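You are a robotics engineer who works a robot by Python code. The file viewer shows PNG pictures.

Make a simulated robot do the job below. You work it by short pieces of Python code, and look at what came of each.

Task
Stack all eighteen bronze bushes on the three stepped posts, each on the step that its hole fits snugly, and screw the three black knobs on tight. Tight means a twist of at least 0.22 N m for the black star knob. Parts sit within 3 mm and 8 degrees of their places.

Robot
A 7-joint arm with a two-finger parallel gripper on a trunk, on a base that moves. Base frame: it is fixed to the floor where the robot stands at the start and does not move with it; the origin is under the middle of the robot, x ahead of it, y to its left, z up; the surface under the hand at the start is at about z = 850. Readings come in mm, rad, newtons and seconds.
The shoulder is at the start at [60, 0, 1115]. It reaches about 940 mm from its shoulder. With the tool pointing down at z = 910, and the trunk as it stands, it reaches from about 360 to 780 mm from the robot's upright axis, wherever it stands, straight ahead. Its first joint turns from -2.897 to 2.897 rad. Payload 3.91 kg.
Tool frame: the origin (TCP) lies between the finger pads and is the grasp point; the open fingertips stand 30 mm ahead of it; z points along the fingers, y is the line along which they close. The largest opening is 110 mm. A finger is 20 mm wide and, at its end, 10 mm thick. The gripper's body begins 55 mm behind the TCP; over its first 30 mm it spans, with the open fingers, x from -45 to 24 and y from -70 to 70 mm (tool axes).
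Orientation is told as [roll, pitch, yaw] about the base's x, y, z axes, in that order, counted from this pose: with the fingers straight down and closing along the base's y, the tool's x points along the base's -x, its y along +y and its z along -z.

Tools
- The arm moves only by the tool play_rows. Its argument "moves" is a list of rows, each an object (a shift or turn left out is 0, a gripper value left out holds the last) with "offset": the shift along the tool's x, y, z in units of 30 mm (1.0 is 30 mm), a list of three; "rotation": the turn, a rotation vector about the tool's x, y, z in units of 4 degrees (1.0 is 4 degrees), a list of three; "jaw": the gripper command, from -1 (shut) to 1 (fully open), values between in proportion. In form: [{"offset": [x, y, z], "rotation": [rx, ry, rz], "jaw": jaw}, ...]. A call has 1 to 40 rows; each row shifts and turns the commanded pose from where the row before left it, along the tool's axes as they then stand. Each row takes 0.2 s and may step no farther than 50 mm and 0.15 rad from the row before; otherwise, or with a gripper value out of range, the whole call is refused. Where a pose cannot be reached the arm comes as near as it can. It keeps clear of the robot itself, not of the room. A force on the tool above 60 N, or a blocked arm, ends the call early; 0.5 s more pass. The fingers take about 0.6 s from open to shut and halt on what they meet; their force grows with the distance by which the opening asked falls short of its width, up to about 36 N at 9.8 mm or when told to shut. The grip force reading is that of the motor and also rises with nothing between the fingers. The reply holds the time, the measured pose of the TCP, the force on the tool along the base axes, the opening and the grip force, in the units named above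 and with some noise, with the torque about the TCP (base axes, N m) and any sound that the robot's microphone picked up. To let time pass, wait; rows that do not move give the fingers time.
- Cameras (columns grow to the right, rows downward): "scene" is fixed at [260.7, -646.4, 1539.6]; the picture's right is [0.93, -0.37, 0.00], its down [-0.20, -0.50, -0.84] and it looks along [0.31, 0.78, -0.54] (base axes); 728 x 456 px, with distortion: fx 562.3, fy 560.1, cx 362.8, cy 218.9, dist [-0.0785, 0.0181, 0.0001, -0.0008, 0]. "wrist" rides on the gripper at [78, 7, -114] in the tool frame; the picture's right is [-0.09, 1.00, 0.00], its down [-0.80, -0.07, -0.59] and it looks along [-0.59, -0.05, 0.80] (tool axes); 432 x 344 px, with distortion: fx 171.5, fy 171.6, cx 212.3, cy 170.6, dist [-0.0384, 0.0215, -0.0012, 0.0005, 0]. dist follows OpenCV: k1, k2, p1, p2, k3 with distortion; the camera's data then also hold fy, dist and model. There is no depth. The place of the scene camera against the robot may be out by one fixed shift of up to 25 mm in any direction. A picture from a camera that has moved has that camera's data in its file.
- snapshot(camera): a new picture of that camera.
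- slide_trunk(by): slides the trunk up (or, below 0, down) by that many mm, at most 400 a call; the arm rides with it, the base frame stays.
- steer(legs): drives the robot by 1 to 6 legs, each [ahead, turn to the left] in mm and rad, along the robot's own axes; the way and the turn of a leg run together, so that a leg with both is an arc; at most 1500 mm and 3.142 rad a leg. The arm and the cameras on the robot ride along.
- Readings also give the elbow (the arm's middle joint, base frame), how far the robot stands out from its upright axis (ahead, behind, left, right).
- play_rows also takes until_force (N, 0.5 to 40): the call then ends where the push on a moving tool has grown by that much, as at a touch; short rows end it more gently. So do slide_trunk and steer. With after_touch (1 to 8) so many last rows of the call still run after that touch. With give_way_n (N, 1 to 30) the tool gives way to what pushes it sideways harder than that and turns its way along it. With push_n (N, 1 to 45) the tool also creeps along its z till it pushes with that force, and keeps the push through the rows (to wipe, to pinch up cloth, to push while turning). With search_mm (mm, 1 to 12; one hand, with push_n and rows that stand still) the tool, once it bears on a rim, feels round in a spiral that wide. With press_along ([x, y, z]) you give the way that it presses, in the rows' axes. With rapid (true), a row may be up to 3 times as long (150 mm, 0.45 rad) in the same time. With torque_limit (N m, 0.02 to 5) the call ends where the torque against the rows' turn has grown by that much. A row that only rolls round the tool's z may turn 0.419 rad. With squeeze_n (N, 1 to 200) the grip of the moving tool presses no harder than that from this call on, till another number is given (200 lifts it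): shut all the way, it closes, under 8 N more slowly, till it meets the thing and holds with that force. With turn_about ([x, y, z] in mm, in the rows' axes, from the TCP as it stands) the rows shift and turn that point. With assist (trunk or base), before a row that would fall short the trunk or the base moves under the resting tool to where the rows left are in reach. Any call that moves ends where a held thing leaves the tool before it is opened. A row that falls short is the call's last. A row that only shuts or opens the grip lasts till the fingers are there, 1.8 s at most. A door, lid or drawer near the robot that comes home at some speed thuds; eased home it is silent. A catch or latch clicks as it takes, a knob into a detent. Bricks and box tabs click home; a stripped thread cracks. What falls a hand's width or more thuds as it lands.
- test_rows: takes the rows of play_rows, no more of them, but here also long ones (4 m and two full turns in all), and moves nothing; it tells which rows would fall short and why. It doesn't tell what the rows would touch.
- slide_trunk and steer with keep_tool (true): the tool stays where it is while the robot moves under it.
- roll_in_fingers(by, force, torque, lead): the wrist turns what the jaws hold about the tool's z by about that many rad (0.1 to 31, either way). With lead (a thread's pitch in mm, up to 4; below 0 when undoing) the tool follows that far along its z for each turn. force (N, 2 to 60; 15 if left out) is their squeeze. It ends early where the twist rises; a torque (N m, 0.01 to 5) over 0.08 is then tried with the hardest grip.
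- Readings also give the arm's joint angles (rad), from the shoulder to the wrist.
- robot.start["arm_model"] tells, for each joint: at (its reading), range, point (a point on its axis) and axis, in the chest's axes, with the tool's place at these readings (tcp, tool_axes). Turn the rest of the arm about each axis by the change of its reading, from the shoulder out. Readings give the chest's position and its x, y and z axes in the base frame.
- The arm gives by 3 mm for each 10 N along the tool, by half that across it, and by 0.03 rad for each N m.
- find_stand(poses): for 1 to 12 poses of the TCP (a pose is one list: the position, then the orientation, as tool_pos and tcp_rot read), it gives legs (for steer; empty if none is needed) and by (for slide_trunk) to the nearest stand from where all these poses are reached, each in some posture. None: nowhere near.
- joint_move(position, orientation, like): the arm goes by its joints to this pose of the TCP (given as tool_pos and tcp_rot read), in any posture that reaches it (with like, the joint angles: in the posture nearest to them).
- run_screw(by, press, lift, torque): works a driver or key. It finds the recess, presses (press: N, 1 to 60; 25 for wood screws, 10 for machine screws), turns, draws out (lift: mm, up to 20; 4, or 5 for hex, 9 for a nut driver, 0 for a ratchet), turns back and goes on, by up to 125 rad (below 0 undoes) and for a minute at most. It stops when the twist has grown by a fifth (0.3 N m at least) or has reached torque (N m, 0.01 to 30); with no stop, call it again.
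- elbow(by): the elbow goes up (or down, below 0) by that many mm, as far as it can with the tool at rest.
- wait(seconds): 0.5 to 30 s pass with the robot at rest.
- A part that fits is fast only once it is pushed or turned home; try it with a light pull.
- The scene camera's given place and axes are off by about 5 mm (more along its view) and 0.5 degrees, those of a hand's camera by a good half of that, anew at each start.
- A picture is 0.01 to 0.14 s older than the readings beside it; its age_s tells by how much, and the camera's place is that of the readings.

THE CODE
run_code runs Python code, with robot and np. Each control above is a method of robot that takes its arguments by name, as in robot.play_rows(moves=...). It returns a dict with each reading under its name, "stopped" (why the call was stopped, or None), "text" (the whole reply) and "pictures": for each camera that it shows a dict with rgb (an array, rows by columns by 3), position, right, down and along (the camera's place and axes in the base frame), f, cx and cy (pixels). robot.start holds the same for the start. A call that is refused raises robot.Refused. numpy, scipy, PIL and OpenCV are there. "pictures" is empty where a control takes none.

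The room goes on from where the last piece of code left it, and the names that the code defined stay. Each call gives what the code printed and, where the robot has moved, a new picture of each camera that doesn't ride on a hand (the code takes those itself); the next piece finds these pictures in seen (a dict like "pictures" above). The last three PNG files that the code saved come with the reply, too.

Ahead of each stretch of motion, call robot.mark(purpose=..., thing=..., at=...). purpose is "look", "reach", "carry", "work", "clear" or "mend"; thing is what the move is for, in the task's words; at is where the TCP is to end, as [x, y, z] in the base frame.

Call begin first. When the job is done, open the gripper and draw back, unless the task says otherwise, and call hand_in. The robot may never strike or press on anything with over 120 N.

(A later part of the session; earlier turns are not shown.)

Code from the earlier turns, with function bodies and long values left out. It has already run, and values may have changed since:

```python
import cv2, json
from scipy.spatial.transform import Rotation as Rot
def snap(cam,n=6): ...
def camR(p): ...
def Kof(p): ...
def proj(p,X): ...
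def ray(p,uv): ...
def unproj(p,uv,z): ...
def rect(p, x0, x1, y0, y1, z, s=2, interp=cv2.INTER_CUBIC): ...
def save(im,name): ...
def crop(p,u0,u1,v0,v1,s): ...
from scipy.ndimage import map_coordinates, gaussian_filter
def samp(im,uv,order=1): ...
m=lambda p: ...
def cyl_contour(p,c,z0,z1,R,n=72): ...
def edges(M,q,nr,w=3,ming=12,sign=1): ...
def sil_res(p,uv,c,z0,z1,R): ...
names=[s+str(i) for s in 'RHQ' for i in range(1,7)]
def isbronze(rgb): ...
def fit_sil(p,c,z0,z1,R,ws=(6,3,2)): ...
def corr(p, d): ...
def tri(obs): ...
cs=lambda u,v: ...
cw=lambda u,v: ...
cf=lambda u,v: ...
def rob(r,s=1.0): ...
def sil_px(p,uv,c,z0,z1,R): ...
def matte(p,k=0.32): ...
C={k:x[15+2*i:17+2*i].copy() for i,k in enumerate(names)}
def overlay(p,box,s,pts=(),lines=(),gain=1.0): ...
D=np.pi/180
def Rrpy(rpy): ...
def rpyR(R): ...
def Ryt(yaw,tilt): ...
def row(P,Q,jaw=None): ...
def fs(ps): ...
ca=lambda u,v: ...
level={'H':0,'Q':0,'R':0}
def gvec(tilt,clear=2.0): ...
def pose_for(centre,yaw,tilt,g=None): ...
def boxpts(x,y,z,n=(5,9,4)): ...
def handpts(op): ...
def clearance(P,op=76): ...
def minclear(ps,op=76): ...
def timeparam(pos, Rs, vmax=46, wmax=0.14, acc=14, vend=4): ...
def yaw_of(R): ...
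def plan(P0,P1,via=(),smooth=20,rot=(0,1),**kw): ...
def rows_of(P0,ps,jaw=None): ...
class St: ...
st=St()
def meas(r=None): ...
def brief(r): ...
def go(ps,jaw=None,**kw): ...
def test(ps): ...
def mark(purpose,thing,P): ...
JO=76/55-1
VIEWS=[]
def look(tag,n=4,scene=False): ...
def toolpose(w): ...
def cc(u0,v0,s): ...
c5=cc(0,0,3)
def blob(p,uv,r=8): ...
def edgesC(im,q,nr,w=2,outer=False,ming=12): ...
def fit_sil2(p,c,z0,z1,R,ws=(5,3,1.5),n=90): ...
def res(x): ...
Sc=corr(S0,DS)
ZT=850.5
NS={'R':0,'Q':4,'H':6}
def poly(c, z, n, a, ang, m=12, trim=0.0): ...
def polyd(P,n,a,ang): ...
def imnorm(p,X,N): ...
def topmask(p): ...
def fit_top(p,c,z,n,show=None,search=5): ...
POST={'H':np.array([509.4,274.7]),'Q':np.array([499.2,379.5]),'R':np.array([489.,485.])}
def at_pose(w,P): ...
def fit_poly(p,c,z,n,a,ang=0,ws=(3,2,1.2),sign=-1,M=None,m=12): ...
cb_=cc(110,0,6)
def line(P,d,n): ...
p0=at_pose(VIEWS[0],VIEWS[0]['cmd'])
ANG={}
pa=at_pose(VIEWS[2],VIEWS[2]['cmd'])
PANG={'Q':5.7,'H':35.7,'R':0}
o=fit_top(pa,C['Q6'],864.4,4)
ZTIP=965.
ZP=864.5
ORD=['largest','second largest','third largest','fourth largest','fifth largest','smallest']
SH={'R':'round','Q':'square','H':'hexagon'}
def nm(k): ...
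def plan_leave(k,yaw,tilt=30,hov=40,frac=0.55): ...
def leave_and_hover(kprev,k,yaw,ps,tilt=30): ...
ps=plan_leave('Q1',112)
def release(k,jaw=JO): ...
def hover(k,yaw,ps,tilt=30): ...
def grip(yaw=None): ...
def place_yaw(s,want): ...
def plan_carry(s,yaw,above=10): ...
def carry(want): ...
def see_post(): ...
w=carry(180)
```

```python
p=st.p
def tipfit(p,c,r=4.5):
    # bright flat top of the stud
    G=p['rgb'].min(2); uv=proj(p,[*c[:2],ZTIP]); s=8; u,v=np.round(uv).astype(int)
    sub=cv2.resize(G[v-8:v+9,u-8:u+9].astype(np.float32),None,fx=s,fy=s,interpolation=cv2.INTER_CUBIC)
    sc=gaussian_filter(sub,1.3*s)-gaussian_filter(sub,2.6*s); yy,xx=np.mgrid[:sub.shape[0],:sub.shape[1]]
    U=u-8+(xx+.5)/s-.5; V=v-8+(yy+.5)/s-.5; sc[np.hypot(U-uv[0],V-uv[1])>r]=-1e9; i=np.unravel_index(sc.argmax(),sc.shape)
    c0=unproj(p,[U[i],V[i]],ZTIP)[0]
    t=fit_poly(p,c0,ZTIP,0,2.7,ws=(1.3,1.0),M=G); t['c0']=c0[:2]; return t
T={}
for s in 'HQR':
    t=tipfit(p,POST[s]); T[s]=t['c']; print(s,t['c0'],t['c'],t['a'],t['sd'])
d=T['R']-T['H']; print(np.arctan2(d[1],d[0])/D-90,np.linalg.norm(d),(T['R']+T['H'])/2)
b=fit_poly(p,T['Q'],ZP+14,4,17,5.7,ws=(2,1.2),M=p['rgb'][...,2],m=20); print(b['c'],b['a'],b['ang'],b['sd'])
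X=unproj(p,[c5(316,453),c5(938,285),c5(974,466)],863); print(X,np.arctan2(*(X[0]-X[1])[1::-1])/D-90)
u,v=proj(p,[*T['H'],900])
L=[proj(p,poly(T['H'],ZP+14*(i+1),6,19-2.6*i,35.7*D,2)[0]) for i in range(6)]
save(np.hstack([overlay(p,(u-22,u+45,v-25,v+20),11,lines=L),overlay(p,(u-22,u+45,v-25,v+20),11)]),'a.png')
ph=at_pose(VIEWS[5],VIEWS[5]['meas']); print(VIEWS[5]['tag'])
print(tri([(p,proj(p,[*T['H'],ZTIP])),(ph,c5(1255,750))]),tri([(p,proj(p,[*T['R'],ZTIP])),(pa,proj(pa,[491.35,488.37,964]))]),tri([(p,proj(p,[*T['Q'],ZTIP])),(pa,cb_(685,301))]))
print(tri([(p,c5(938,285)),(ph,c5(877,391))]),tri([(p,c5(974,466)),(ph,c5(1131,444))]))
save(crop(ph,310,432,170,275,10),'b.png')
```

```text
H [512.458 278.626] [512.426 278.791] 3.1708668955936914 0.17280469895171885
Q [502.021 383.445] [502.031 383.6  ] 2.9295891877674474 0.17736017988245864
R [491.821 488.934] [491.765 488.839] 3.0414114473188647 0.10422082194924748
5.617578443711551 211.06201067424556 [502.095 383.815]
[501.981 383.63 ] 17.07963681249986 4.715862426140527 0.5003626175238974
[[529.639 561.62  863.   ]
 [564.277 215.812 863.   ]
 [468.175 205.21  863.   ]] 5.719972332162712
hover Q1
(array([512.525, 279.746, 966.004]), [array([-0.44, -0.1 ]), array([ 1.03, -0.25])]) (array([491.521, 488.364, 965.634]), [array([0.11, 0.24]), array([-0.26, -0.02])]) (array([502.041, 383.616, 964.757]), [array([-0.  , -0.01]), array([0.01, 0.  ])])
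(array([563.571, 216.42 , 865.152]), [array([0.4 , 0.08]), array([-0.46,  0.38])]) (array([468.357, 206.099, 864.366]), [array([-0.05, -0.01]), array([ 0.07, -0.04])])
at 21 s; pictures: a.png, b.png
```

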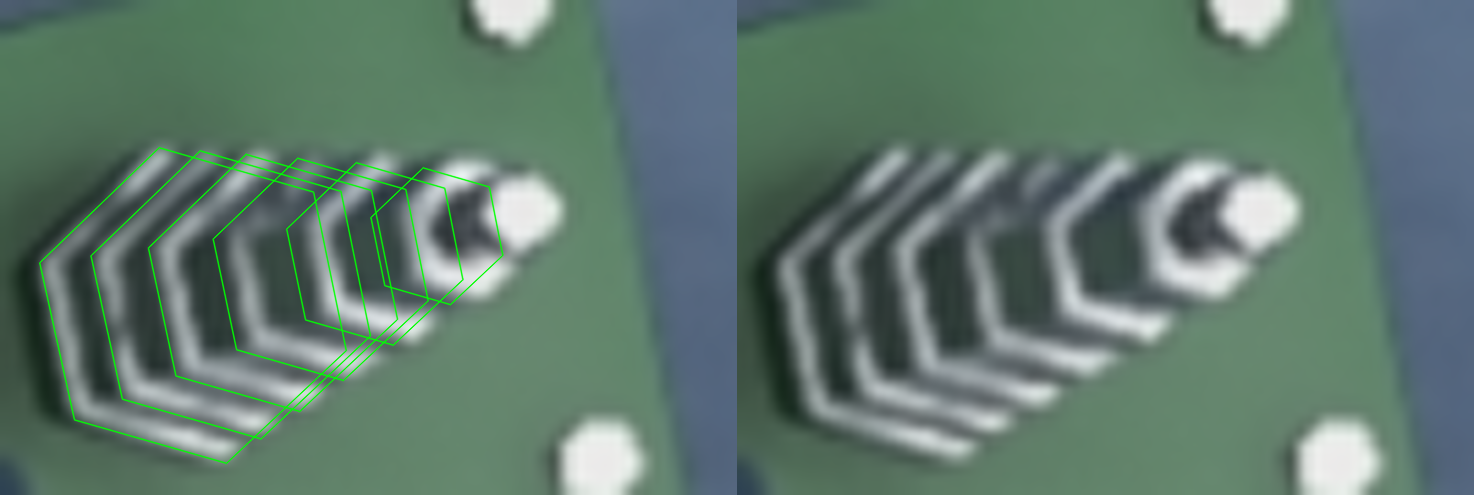

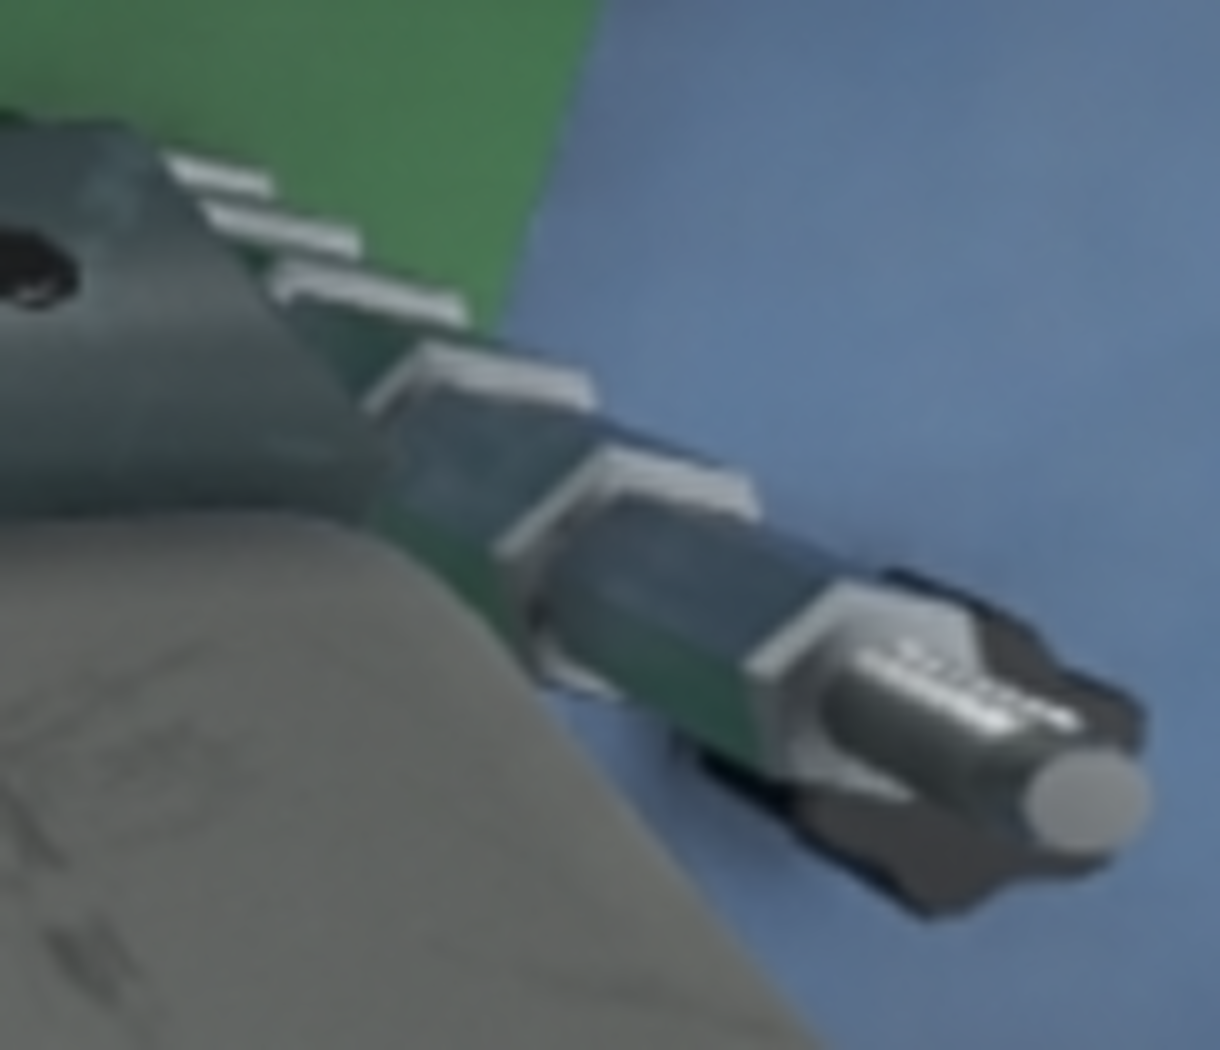

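```python
POST['Q']=np.array([502.0,383.6]); POST['H']=np.array([512.4,279.1]); PANG={'Q':5.65,'H':35.65,'R':0}; ZTIP=965.5; ZP=864.
SEAT={'R':[865.3],'Q':[],'H':[]}; STEP=14.8
def insert(tipc=None,dang=None):
    s=st.k[0]; o=st.o; p=st.p
    if tipc is None:
        t=tipfit(p,POST[s],3); tipc=t['c']; print('tip',tipc.round(2),(tipc-POST[s]).round(2),(t['c0']-tipc).round(2),'a %.2f sd %.2f'%(t['a'],t['sd']))
        assert np.linalg.norm(tipc-POST[s])<2.5 and 2.0<t['a']<3.6 and t['sd']<0.45
    dz=(o['R']/28.5-1)*(p['position'][2]-o['z']); c=unproj(p,proj(p,[*(0.6*o['c']+0.4*o['ch']),o['z']]),o['z']+dz)[0]
    st.g=st.cmd[1].T@(c-[0,0,7]-st.cmd[0])
    if s!='R':
        per=360/NS[s]; da=((PANG[s]-o['ang']+per/2)%per-per/2) if dang is None else dang; assert abs(da)<5; st.yaw+=0.6*da
    zs=ZP+STEP*level[s]
    Pb=pose_for([*tipc,zs+STEP+4+7],st.yaw,st.tilt,st.g); print('dz %.2f'%dz,'move',(Pb[0]-st.cmd[0]).round(2))
    r=go(plan(st.cmd,Pb,via=[np.r_[Pb[0][:2],st.cmd[0][2]-6]],smooth=3,vmax=32,acc=10,rot=(0,0.5))); assert not r['stopped']
    assert np.linalg.norm(r['contact_force'])<7
    look('pre '+st.k,2)
    return press(STEP+4+4)
def press(depth,f=7):
    s=st.k[0]; Pb=st.cmd; zs=ZP+STEP*level[s]
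    r=go(line(Pb,[0,0,-depth],int(np.ceil(depth/4.6))),until_force=f)
    w=look('seat '+st.k,3,scene=True); TP=toolpose(w); z=(meas()[0][2]+TP[0][2]+0.7)/2
    if r['stopped']: st.cmd=(np.r_[Pb[0][:2],z-0.3],Pb[1])
    zb=z+(Pb[1]@st.g)[2]-7; st.zb=zb; print('bottom z %.1f, expected %.1f'%(zb,zs))
    p=at_pose(w,st.cmd); u,v=proj(p,st.cmd[0]+st.cmd[1]@st.g)
    save(np.hstack([overlay(p,(u-40,u+40,v-40,v+40),9)[:720],np.clip(crop(w['scene'],245,335,155,275,6)*1.3,0,255)]),'b.png')
    return abs(zb-zs)<3
ok=insert(); print(ok)
```

```text
tip [502.03 383.56] [ 0.03 -0.04] [ 0.01 -0.02] a 2.92 sd 0.18
dz -1.82 move [ -0.04   0.98 -90.38]
t 22.8 pos [493.4, 385.1, 918.0] rot [  0.11  29.79 175.78] err [1.06 0.87 0.4 ] [-0.08  0.21  0.11] F [0.2, 0.2, -2.2] T [0.01, 0.02, 0.01] open 57.2 35.6 stop None
    ["joints allow a turn about the tool's z of: [6.109, -1.92]"]
t 24.5 pos [492.6, 384.4, 899.2] rot [  0.06  30.19 175.61] err [0.26 0.17 4.4 ] [-0.06 -0.19 -0.03] F [0.1, -0.5, 0.7] T [-0.06, -0.06, 0.0] open 57.2 35.5 stop stopped in row 5: the force on the tool changed by as much as was asked; the commanded pose now lies on the row's line, as far along as the tool got
    ["joints allow a turn about the tool's z of: [6.109, -1.92]", "stopped in row 5: the force on the tool changed by as much as was asked; the commanded pose now lies on the row's line, as far along as the tool got"]
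bottom z 864.5, expected 864.0
True
at 25 s; pictures: scene, b.png
```

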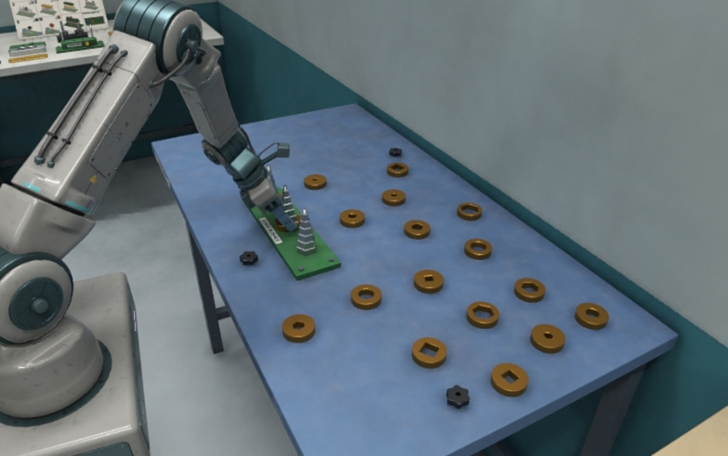

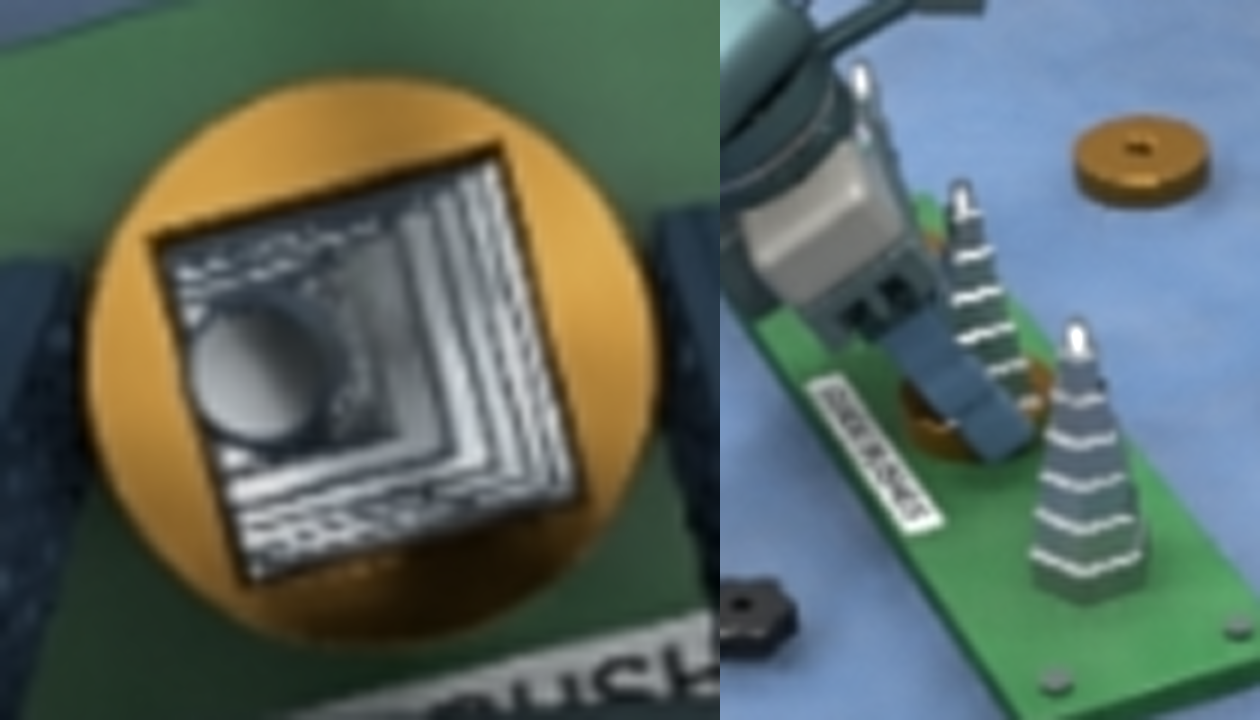

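```python
nv=np.array([np.cos(5.65*D),np.sin(5.65*D)]); tv=np.array([-nv[1],nv[0]])
print('edge n',unproj(p0,[c5(236,19),c5(650,262),c5(1000,468),c5(1290,637)],850.5)[:,:2]@nv, unproj(st.p,[c5(1062,679),c5(1290,631)],850.5)[:,:2]@nv)
for uv in[ca(385,440),ca(408,540),ca(415,620),ca(446,900),ca(425,895)]:
    d=ray(Sc,uv)[0]; print([(Sc['position']+d*(xx-Sc['position'][0])/d[0]).round().tolist() for xx in(165,170,175)])
print('base',unproj(p0,[c5(825,3),c5(1050,182),c5(650,262),c5(885,398),c5(826,147),c5(920,217)],300).round().tolist())
def virt(P,b):
    Rz=Rot.from_euler('z',-b[2]).as_matrix(); return (Rz@(P[0]-[b[0],b[1],0])+[-3.8,0,0],Rz@P[1])
def vtest(poses,b):
    ps=[];P=st.cmd
    for Q in poses:
        Q=virt(Q,b); e0=rpyR(P[1]);e1=rpyR(Q[1]); e0[2]=yaw_of(P[1])*D; e1[2]=yaw_of(Q[1])*D
        ps+=[((P[0]+Q[0])/2+[0,0,60],Rrpy((e0+e1)/2)),Q]; P=Q
    return test(ps)
bA=(136,7,0.1)
def pk(k,y,t=30): return pose_for([*C[k],ZT+7],y,t)
def pl(k,y,t=30): return pose_for([*POST[k[0]],ZP+7+STEP*(int(k[1])-1)],y,t)
for k,y0,y1 in[('H1',170,172),('R2',150,150),('Q2',200,181),('H2',170,162),('R4',140,140),('H5',70,130),('H5',100,150),('R3',130,130)]:
    print(k,vtest([pk(k,y0),pl(k,y1)],bA))
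print(ANG)
```

```text
edge n [349.719 348.485 347.409 347.5  ] [348.223 349.216]
[[165.0, 295.0, 882.0], [170.0, 249.0, 914.0], [175.0, 203.0, 947.0]]
[[165.0, 264.0, 824.0], [170.0, 220.0, 859.0], [175.0, 175.0, 894.0]]
[[165.0, 185.0, 826.0], [170.0, 144.0, 861.0], [175.0, 104.0, 896.0]]
[[165.0, -20.0, 817.0], [170.0, -51.0, 852.0], [175.0, -81.0, 888.0]]
[[165.0, -68.0, 880.0], [170.0, -96.0, 913.0], [175.0, -124.0, 945.0]]
base [[-200.0, -196.0, 300.0], [-197.0, 194.0, 300.0], [203.0, -194.0, 300.0], [160.0, 194.0, 300.0], [-60.0, -84.0, 300.0], [-62.0, 79.0, 300.0]]
H1 every row is in reach
R2 every row is in reach
Q2 every row is in reach
H2 every row is in reach
R4 every row is in reach
H5 every row is in reach
H5 would fall short: row 2 (row 2: joint 4 at its end (1 is at the shoulder); short by 16.0 mm and 0.052 rad; another posture of the arm reaches the last pose; with assist the robot looks for a place from which the rows are in reach)
R3 every row is in reach
{'R1': np.float64(0.0), 'R2': np.float64(0.0), 'R3': np.float64(0.0), 'R4': np.float64(0.0), 'R5': np.float64(0.0), 'R6': np.float64(0.0), 'H1': np.float64(33.99480538209752), 'H2': np.float64(43.71666903676515), 'H3': np.float64(8.056404777645744), 'H4': np.float64(30.417860442187976), 'H5': np.float64(47.77791663148913), 'H6': np.float64(2.6362529429321917), 'Q1': np.float64(32.27246202849389), 'Q2': 25.0, 'Q3': np.float64(37.41324578081394), 'Q4': np.float64(14.034804851373213), 'Q5': np.float64(81.33087020318223), 'Q6': np.float64(54.395502952209895)}
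at 25 s; pictures: scene
```

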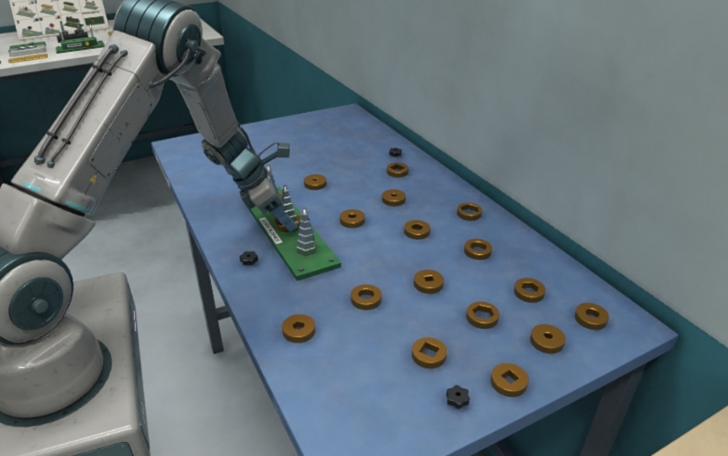

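```python
level['Q']=1; SEAT['Q'].append(st.zb)
Pu=(np.r_[st.cmd[0][:2],ZTIP+31+25],st.cmd[1])
mark('clear',nm('Q1'),Pu)
r=go([st.cmd]+plan(st.cmd,Pu),JO)
b0=np.array(r['robot x, y, heading']); ch0=(np.array(r['chest position']),np.array(r['chest axes']))
mark('reach',nm('H1'),pk('H1',170))
r=robot.steer(legs=[[140,0.1]]); st.r=r; print(r['text'])
def after_steer(r,ch0):
    A0=ch0[1].T; A1=np.array(r['chest axes']).T; da=np.arctan2(A1[1,0],A1[0,0])-np.arctan2(A0[1,0],A0[0,0]); Rz=Rot.from_euler('z',da).as_matrix()
    st.cmd=(Rz@(st.cmd[0]-ch0[0])+np.array(r['chest position']),Rz@st.cmd[1]); brief(r)
after_steer(r,ch0)
w=look('after drive'); p=at_pose(w,st.cmd); TP=toolpose(w); print(TP[0]-st.cmd[0],rpyR(TP[1])/D,rpyR(st.cmd[1])/D)
for k in['R5','R6','Q6','H4']:
    try: o=fit_top(p,C[k],ZT+14,NS[k[0]],search=6); print(k,o['c']-C[k])
    except Exception as e: print(k,'fail')
save(crop(w,0,432,0,344,3),'b.png')
```

```text
t 26.6 pos [493.2, 383.6, 1022.0] rot [  0.06  30.19 175.61] err [ 0.86 -0.63  0.5 ] [-0.06 -0.19 -0.03] F [0.1, -0.1, 0.3] T [0.0, -0.02, 0.0] open 76.0 0.1 stop None
    ["joints allow a turn about the tool's z of: [6.109, -1.745]"]
time: 28.2
tool_pos: [593.5, 437.2, 1021.3]
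tcp_rot: [0.003, 0.524, -3.115]
contact_force: [1.8, 0.4, 0.1]
ft_torque: [0.01, 0.01, -0.01]
opening: 76.0
gripper_force: 0.0
joint angles: [-0.536, 0.609, 0.449, 1.777, -1.072, 0.785, -1.405]
elbow: [385.8, 170.5, 1405.4]
trunk travel left (down, up): [-560.0, 50.0]
robot x, y, heading: [140.7, 7.5, 0.097]
stands out: [520.0, 253.0, 446.0, 258.0]
chest position: [139.6, 7.0, 1115.7]
chest axes: [[0.9952, 0.098, -0.0005], [-0.098, 0.9952, -0.0002], [0.0004, 0.0003, 1.0]]
t 28.2 pos [593.5, 437.2, 1021.3] rot [   0.17   30.02 -178.48] err [ 0.55 -0.13 -1.4 ] [-0.15 -0.03  0.2 ] F [1.8, 0.4, 0.1] T [0.01, 0.01, -0.01] open 76.0 0.0 stop None
[ 0.878 -0.804 -2.243] [   0.12    30.096 -178.719] [   0.      30.    -178.764]
outer [647.8  367.19] R 28.76 sd 0.17 n 105 | hole [-0.01  0.1 ] width 19.52 ang 0.00 sd 0.11
R5 [3.371 1.286]
outer [774.74 417.73] R 28.86 sd 0.28 n 120 | hole [-0.12  0.06] width 14.04 ang 0.00 sd 0.21
R6 [4.536 1.211]
outer [622.85 563.06] R 28.75 sd 0.41 n 84 | hole [-0.   -0.12] width 11.24 ang 55.44 sd 0.14
Q6 [3.16  2.432]
outer [764.15 271.84] R 28.76 sd 0.16 n 120 | hole [-0.21 -0.05] width 24.03 ang 35.12 sd 0.25
H4 [4.441 0.564]
at 28 s; pictures: scene, b.png
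```

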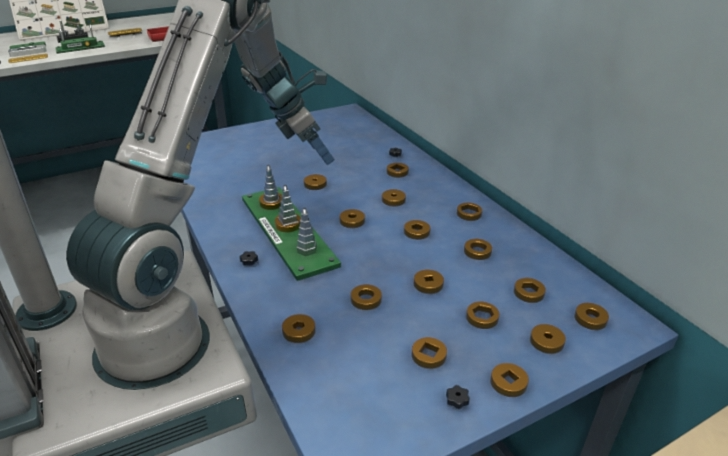

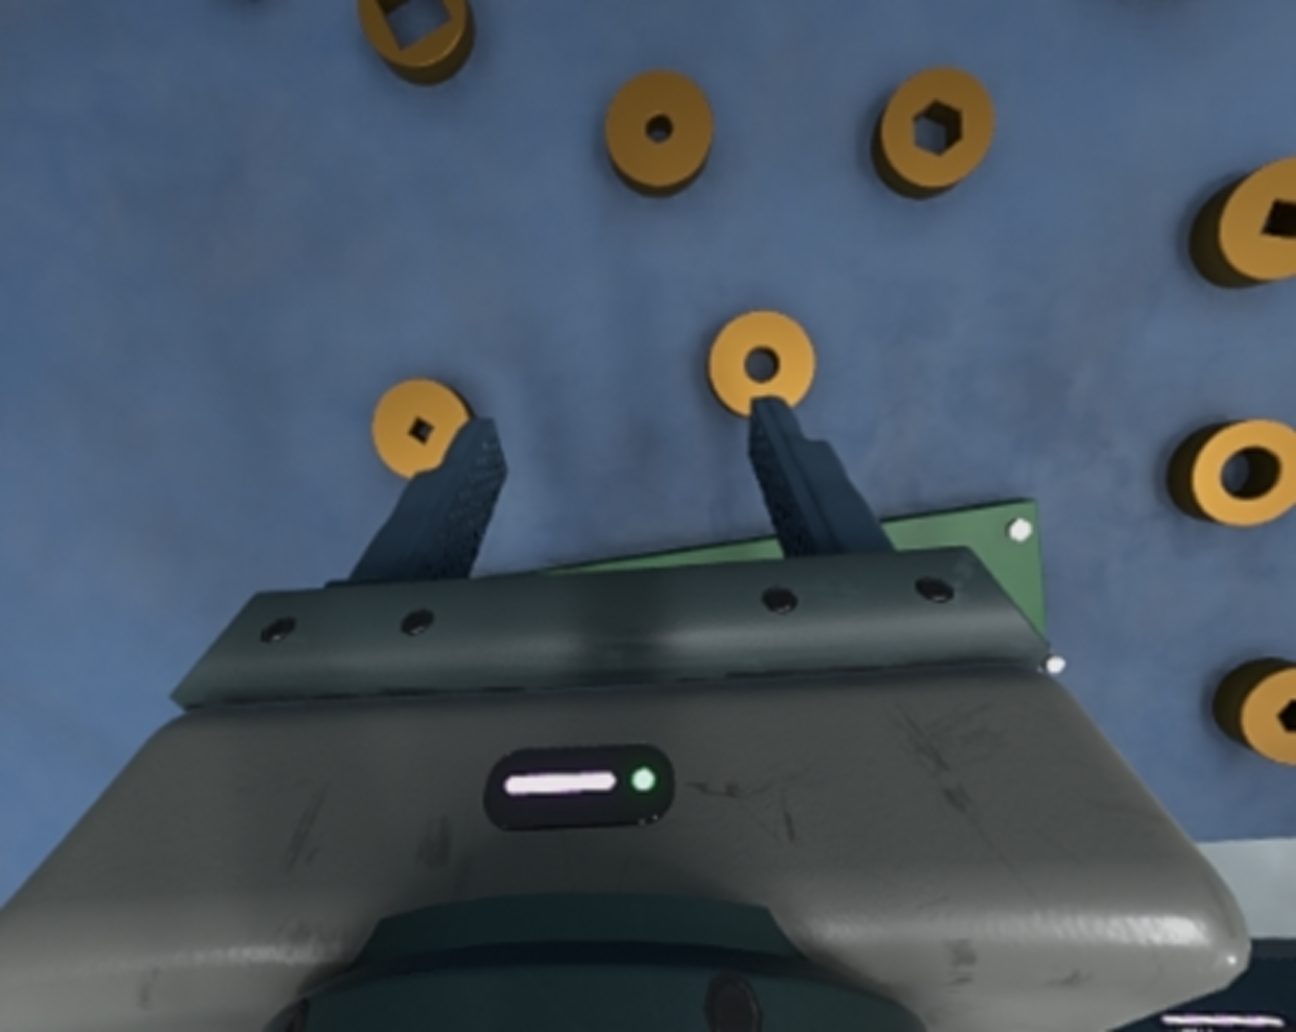

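```python
st.cmd=(st.cmd[0]+[0.4,-0.2,-1.2],Rot.from_euler('z',0.15*D).as_matrix()@st.cmd[1])
for k in names: C[k]=C[k]+[3,2.2]
ANG['H4']=35.1; ANG['Q6']=55.4
def plan_carry(s,yaw,above=10,P0=None,g=None,tilt=None):
    P0=P0 or st.cmd; g=st.g if g is None else g; tilt=st.tilt if tilt is None else tilt
    Pa=pose_for([*POST[s],ZTIP+above+7],yaw,tilt,g)
    d=Pa[0][:2]-P0[0][:2]; L=np.linalg.norm(d); u=d/L; zs=Pa[0][2]+20
    dmin=min(np.linalg.norm(P0[0][:2]-c) for c in POST.values())
    via=[P0[0]+[0,0,45],np.r_[P0[0][:2]+u*max(8,(dmin-170)*0.8),zs],np.r_[Pa[0][:2]-u*18,zs]]
    tot=L+120; r0=(zs-P0[0][2]-25)/tot if dmin<200 else 40/tot
    return plan(P0,Pa,via=via,smooth=16,rot=(r0,0.97))
def preview(k,y0,want,ps,tilt=30):
    s=k[0]
    if s=='R': y1=want
    else: per=360/NS[s]; y=PANG[s]-ANG[k]+y0; y1=y+per*np.round((want-y)/per)
    Pg=pk(k,y0,tilt); pc=plan_carry(s,y1,P0=Pg,g=gvec(tilt),tilt=tilt); Pp=pl(k,y1,tilt)
    tx=test(ps[1::2]+[Pg]+pc[1::2]+[pc[-1],Pp])
    f=lambda c:min(c[a] for a in 'HQR')
    cl=(f(minclear(ps[2:])),f(clearance(Pg)),f(minclear(pc,58)),min(clearance(Pp)[a] for a in 'HQR' if a!=s))
    print(k,'pick %.0f place %.0f'%(y0,y1),'clear',cl,tx); return tx=='every row is in reach' and min(cl)>9
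for y0 in(178,172,166):
    Ph=pose_for([*C['H1'],ZT+47],y0,30); ps=plan(st.cmd,Ph); preview('H1',y0,175,ps)
```

```text
H1 pick 178 place 180 clear (101.5, 233.7, 27.8, 19.9) every row is in reach
H1 pick 172 place 174 clear (101.1, 235.8, 27.8, 18.0) every row is in reach
H1 pick 166 place 168 clear (100.7, 239.6, 27.8, 17.5) every row is in reach
at 28 s; pictures: scene
```

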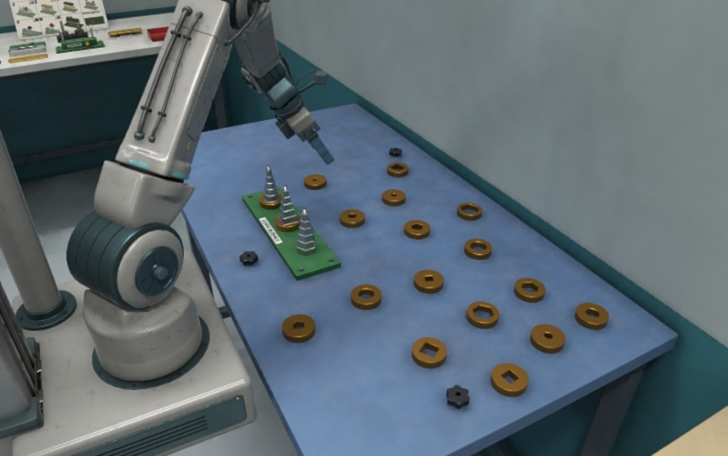

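```python
Ph=pose_for([*C['H1'],ZT+47],173,30); ps=plan(st.cmd,Ph)
w=hover('H1',173,ps)
```

```text
t 30.7 pos [899.0, 297.9, 923.8] rot [  0.4   30.08 173.43] err [-1.33  0.17  0.32] [-0.35 -0.04  0.23] F [-0.9, -0.9, -0.4] T [0.0, 0.0, -0.01] open 76.0 0.0 stop None
    ["joints allow a turn about the tool's z of: [5.934, -1.047]"]
pic err [-0.51 -1.83 -0.67] q [-0.171, 1.121, 0.405, 1.061, -0.993, 0.74, -1.974]
outer [911.76 296.26] R 28.64 sd 0.17 n 120 | hole [ 0.17 -0.17] width 39.36 ang 34.62 sd 0.19
shift [ 2.5  -0.37] dz by scale 1.11
at 31 s; pictures: scene, a.png
```

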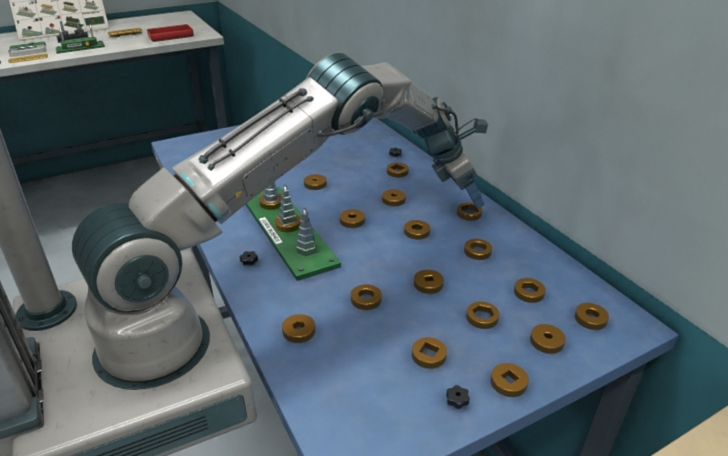

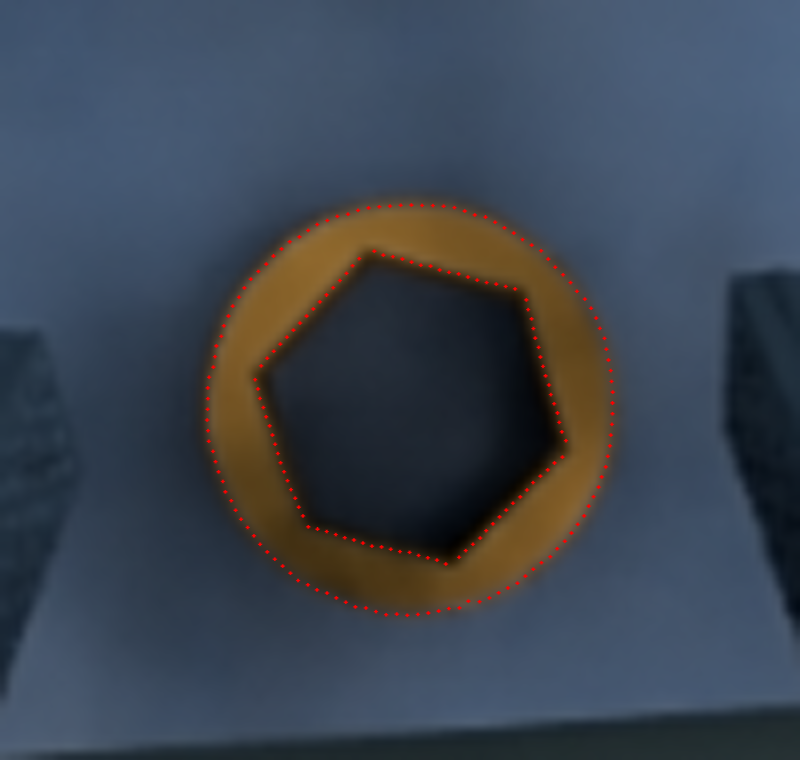

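```python
def grip(yaw=None):
    k=st.k; o=st.o; w=VIEWS[-1]; p=at_pose(w,st.cmd)
    dz=(o['R']/28.48-1)*(p['position'][2]-ZT-14); assert abs(dz)<5
    ez=(meas()[0][2]+toolpose(w)[0][2]+0.8)/2-st.cmd[0][2]
    c=unproj(p,proj(p,[*o['c'],ZT+14]),ZT+14+dz)[0]; c[2]+=0.5*ez; yaw=st.yaw if yaw is None else yaw
    Pg=pose_for(c-[0,0,7],yaw,st.tilt)
    ps=plan(st.cmd,Pg,via=[Pg[0]+[0,0,20]],smooth=8,vmax=25,acc=10,rot=(0,0.7))
    r=go(ps+[Pg],[JO]*len(ps)+[-1]); assert not r['stopped'] and 55<r['opening']<59
    w=look('grip '+k); p=at_pose(w,st.cmd)
    o=fit_top(p,c,c[2],NS[k[0]],search=3); dz2=(o['R']/28.52-1)*(p['position'][2]-c[2])
    c=unproj(p,proj(p,[*o['c'],c[2]]),c[2]+dz2)[0]
    st.g=st.cmd[1].T@(c-[0,0,7]-st.cmd[0]); st.rel=o['ang']-yaw; st.yaw=yaw
    print('g',st.g.round(2),'dz2 %.2f'%dz2,'rel %.2f'%st.rel)
def tips():
    T={}
    for s in 'HQR':
        try: t=tipfit(st.p,POST[s]); T[s]=t['c']; print(s,(t['c']-POST[s]).round(2),(t['c0']-t['c']).round(2),'a %.2f sd %.2f'%(t['a'],t['sd']))
        except Exception: print(s,'no tip')
    if 'R' in T and 'H' in T: d=T['R']-T['H']; print('row angle %.2f'%(np.arctan2(d[1],d[0])/D-90),np.linalg.norm(d).round(2))
grip(); w=carry(174); tips(); save(crop(w,0,432,0,344,3),'b.png')
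```

```text
t 32.8 pos [901.3, 299.1, 885.9] rot [  0.34  30.31 172.92] err [-1.51  1.79  1.2 ] [-0.33 -0.27 -0.25] F [-0.3, -1.2, 0.1] T [0.03, -0.01, -0.01] open 57.2 36.2 stop None
    ["joints allow a turn about the tool's z of: [5.934, -1.047]"]
outer [911.82 296.19] R 28.21 sd 0.18 n 115 | hole [0.51 0.  ] width 38.69 ang 35.55 sd 0.23
g [-5.96 -0.1  28.49] dz2 -1.67 rel -137.45
yaw 173.1 13 {'H': 28.5, 'Q': 60.2, 'R': 151.5, 'table': 14.4} {'H': 11.0, 'Q': 18.8, 'R': 118.8, 'table': 17.2} every row is in reach
t 35.9 pos [501.6, 280.9, 1009.7] rot [  0.06  30.02 172.8 ] err [-1.77  0.81 -0.45] [-0.05 -0.02 -0.32] F [0.2, 0.4, -2.5] T [0.02, -0.02, 0.03] open 57.2 35.6 stop None
    ["joints allow a turn about the tool's z of: [6.109, -2.094]"]
pic err [-1.09 -1.26 -1.38] q [-0.471, 0.291, 0.422, 2.349, -1.203, 0.623, -1.009]
outer [512.36 279.1 ] R 28.53 sd 0.21 n 116 | hole [-0.08 -0.06] width 40.14 ang 35.39 sd 0.19
in-hand shift [-0.04 -0.  ]
H [ 1.72 -0.81] [0.18 0.08] a 2.63 sd 0.11
Q [ 1.32 -1.15] [-0.14  0.06] a 3.03 sd 0.08
R [ 1.07 -2.12] [0.1  0.47] a 2.76 sd 0.18
row angle 5.95 209.02
at 36 s; pictures: scene, a.png, b.png
```

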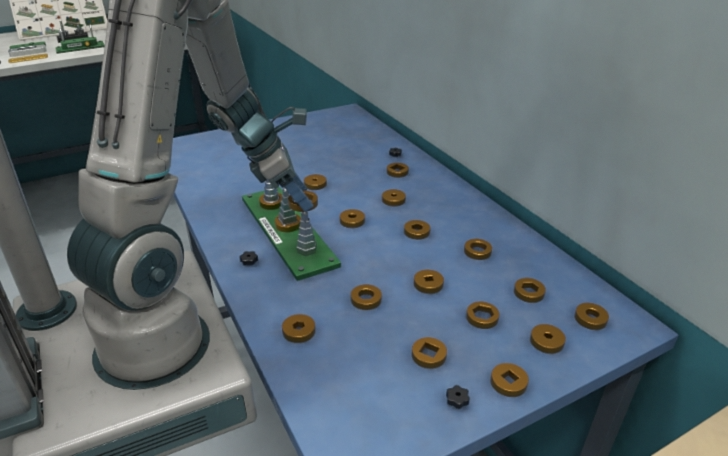

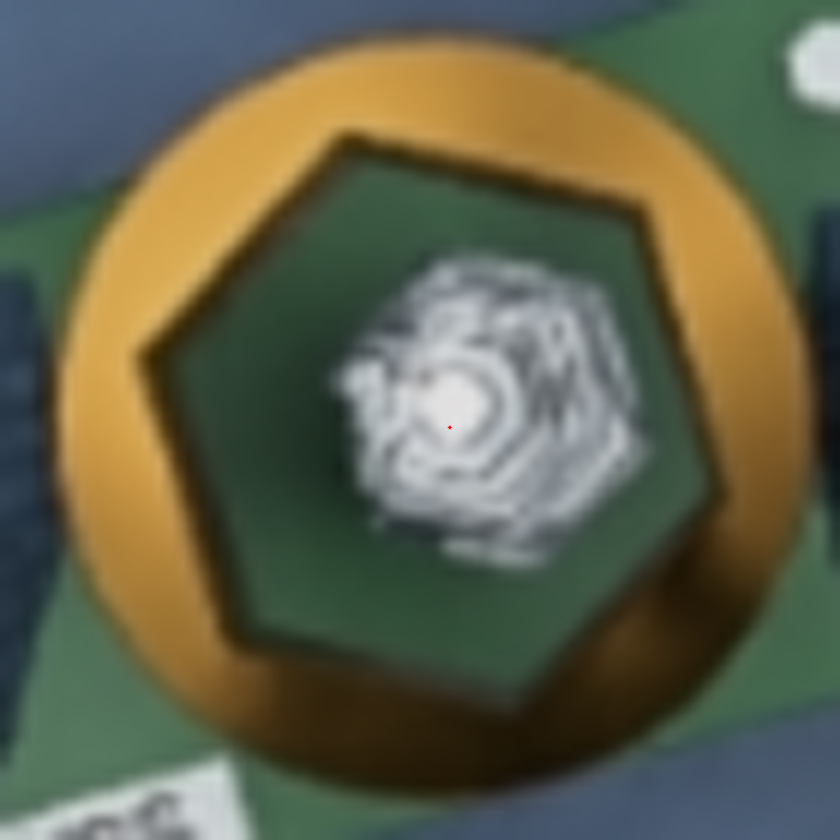

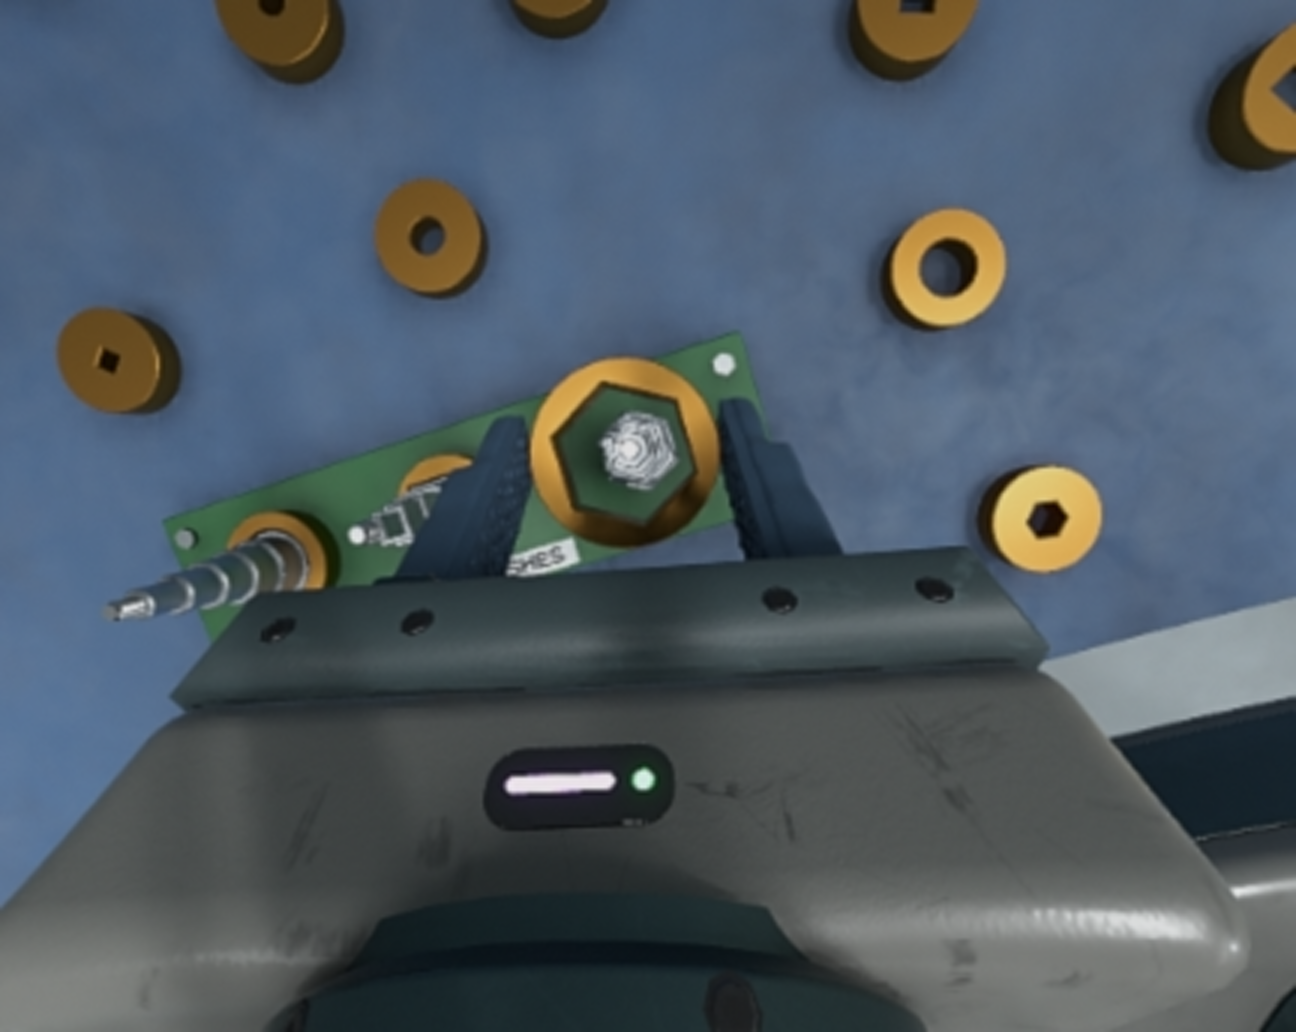

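```python
def lower(tipc=None,dang=None):
    s=st.k[0]; o=st.o; p=st.p
    if tipc is None:
        t=tipfit(p,POST[s],3); tipc=t['c']; print('tip',tipc.round(2),(tipc-POST[s]).round(2),(t['c0']-tipc).round(2),'a %.2f sd %.2f'%(t['a'],t['sd']))
        assert np.linalg.norm(tipc-POST[s])<3 and 2.0<t['a']<3.6 and t['sd']<0.45
    dz=(o['R']/28.5-1)*(p['position'][2]-o['z']); c=unproj(p,proj(p,[*(0.6*o['c']+0.4*o['ch']),o['z']]),o['z']+dz)[0]
    st.g=st.cmd[1].T@(c-[0,0,7]-st.cmd[0])
    if s!='R':
        per=360/NS[s]; da=((PANG[s]-o['ang']+per/2)%per-per/2) if dang is None else dang; assert abs(da)<5; st.yaw+=0.6*da
    zs=ZP+STEP*level[s]
    Pb=pose_for([*tipc,zs+STEP+4+7],st.yaw,st.tilt,st.g); print('dz %.2f'%dz,'move',(Pb[0]-st.cmd[0]).round(2))
    r=go(plan(st.cmd,Pb,via=[np.r_[Pb[0][:2],st.cmd[0][2]-6]],smooth=3,vmax=32,acc=10,rot=(0,0.5))); assert not r['stopped']
    assert np.linalg.norm(r['contact_force'])<7
    w=look('pre '+st.k,3); w['aim']=tipc; w['g']=st.g; print('pic err',(toolpose(w)[0]-st.cmd[0]).round(2)); return w
w=lower(dang=0.5)
def ringscore(p,G,c,z,n,a,ang,signed=True):
    q,nr=imnorm(p,*poly(np.array(c),z,n,a,ang*D,10,0.7)); g=samp(G,q-0.5*nr)-samp(G,q+0.5*nr)
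    return np.tanh(g/40).mean() if signed else np.abs(np.tanh(g/25)).mean()
# step geometry from side views
V={v['tag']:v for v in VIEWS}
for s,tag,cs_ in[('H','above Q1',[512.43,278.8]),('Q','above R',[502.0,383.5]),('R','above Q1',[491.77,488.84]),('R','above H1',[492.47,486.2])]:
    p=at_pose(V[tag],V[tag]['cmd']); G=p['rgb'].mean(2); a1,a6={'H':(19,6),'Q':(17.3,4.9),'R':(19.2,6.2)}[s]; best=[]
    for z0 in np.arange(860,867,0.5):
        for h in np.arange(14,15.6,0.1):
            best.append((sum(ringscore(p,G,cs_,z0+h*(i+1),NS[s],a1+(a6-a1)*i/5,PANG[s]) for i in range(6)),z0,round(h,2)))
    print(s,np.array(sorted(best)[-3:]).round(2).tolist())
ims=[]
for s,tag,c in[('R','pre R',[491.4,488.3]),('Q','pre Q1',[502.03,383.56]),('H','pre H1',w['aim'])]:
    p=at_pose(V[tag],V[tag]['cmd']); a1,a6={'H':(19,6),'Q':(17.3,4.9),'R':(19.2,6.2)}[s]
    L=[proj(p,poly(np.array(c),863.5+15*(i+1),NS[s],a1+(a6-a1)*i/5,PANG[s]*D,12)[0]) for i in(3,4,5)]+[proj(p,poly(np.array(c),ZTIP,0,3,0)[0])]
    ims.append(np.vstack([overlay(p,(183,233,126,176),10,lines=L),overlay(p,(183,233,126,176),10)]))
save(np.hstack(ims),'a.png')
```

```text
tip [514.12 278.29] [ 1.72 -0.81] [0.18 0.08] a 2.63 sd 0.11
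dz 0.16 move [  1.79  -0.82 -92.86]
t 37.5 pos [503.8, 279.5, 916.0] rot [  0.11  29.91 173.26] err [-1.37  0.23 -1.3 ] [-0.09  0.1  -0.19] F [0.5, 0.3, -2.4] T [-0.01, 0.03, -0.01] open 57.2 35.7 stop None
    ["joints allow a turn about the tool's z of: [3.491, -2.443]"]
pic err [-1.51  1.16 -0.91]
H [[2.95, 864.0, 15.2], [2.96, 865.0, 15.0], [2.96, 864.5, 15.1]]
Q [[2.04, 864.0, 15.2], [2.04, 863.0, 15.4], [2.04, 863.5, 15.3]]
R [[1.5, 865.5, 15.0], [1.5, 866.0, 14.9], [1.5, 866.5, 14.8]]
R [[1.37, 866.0, 14.6], [1.38, 865.5, 14.7], [1.38, 865.0, 14.8]]
at 37 s; pictures: scene, a.png
```

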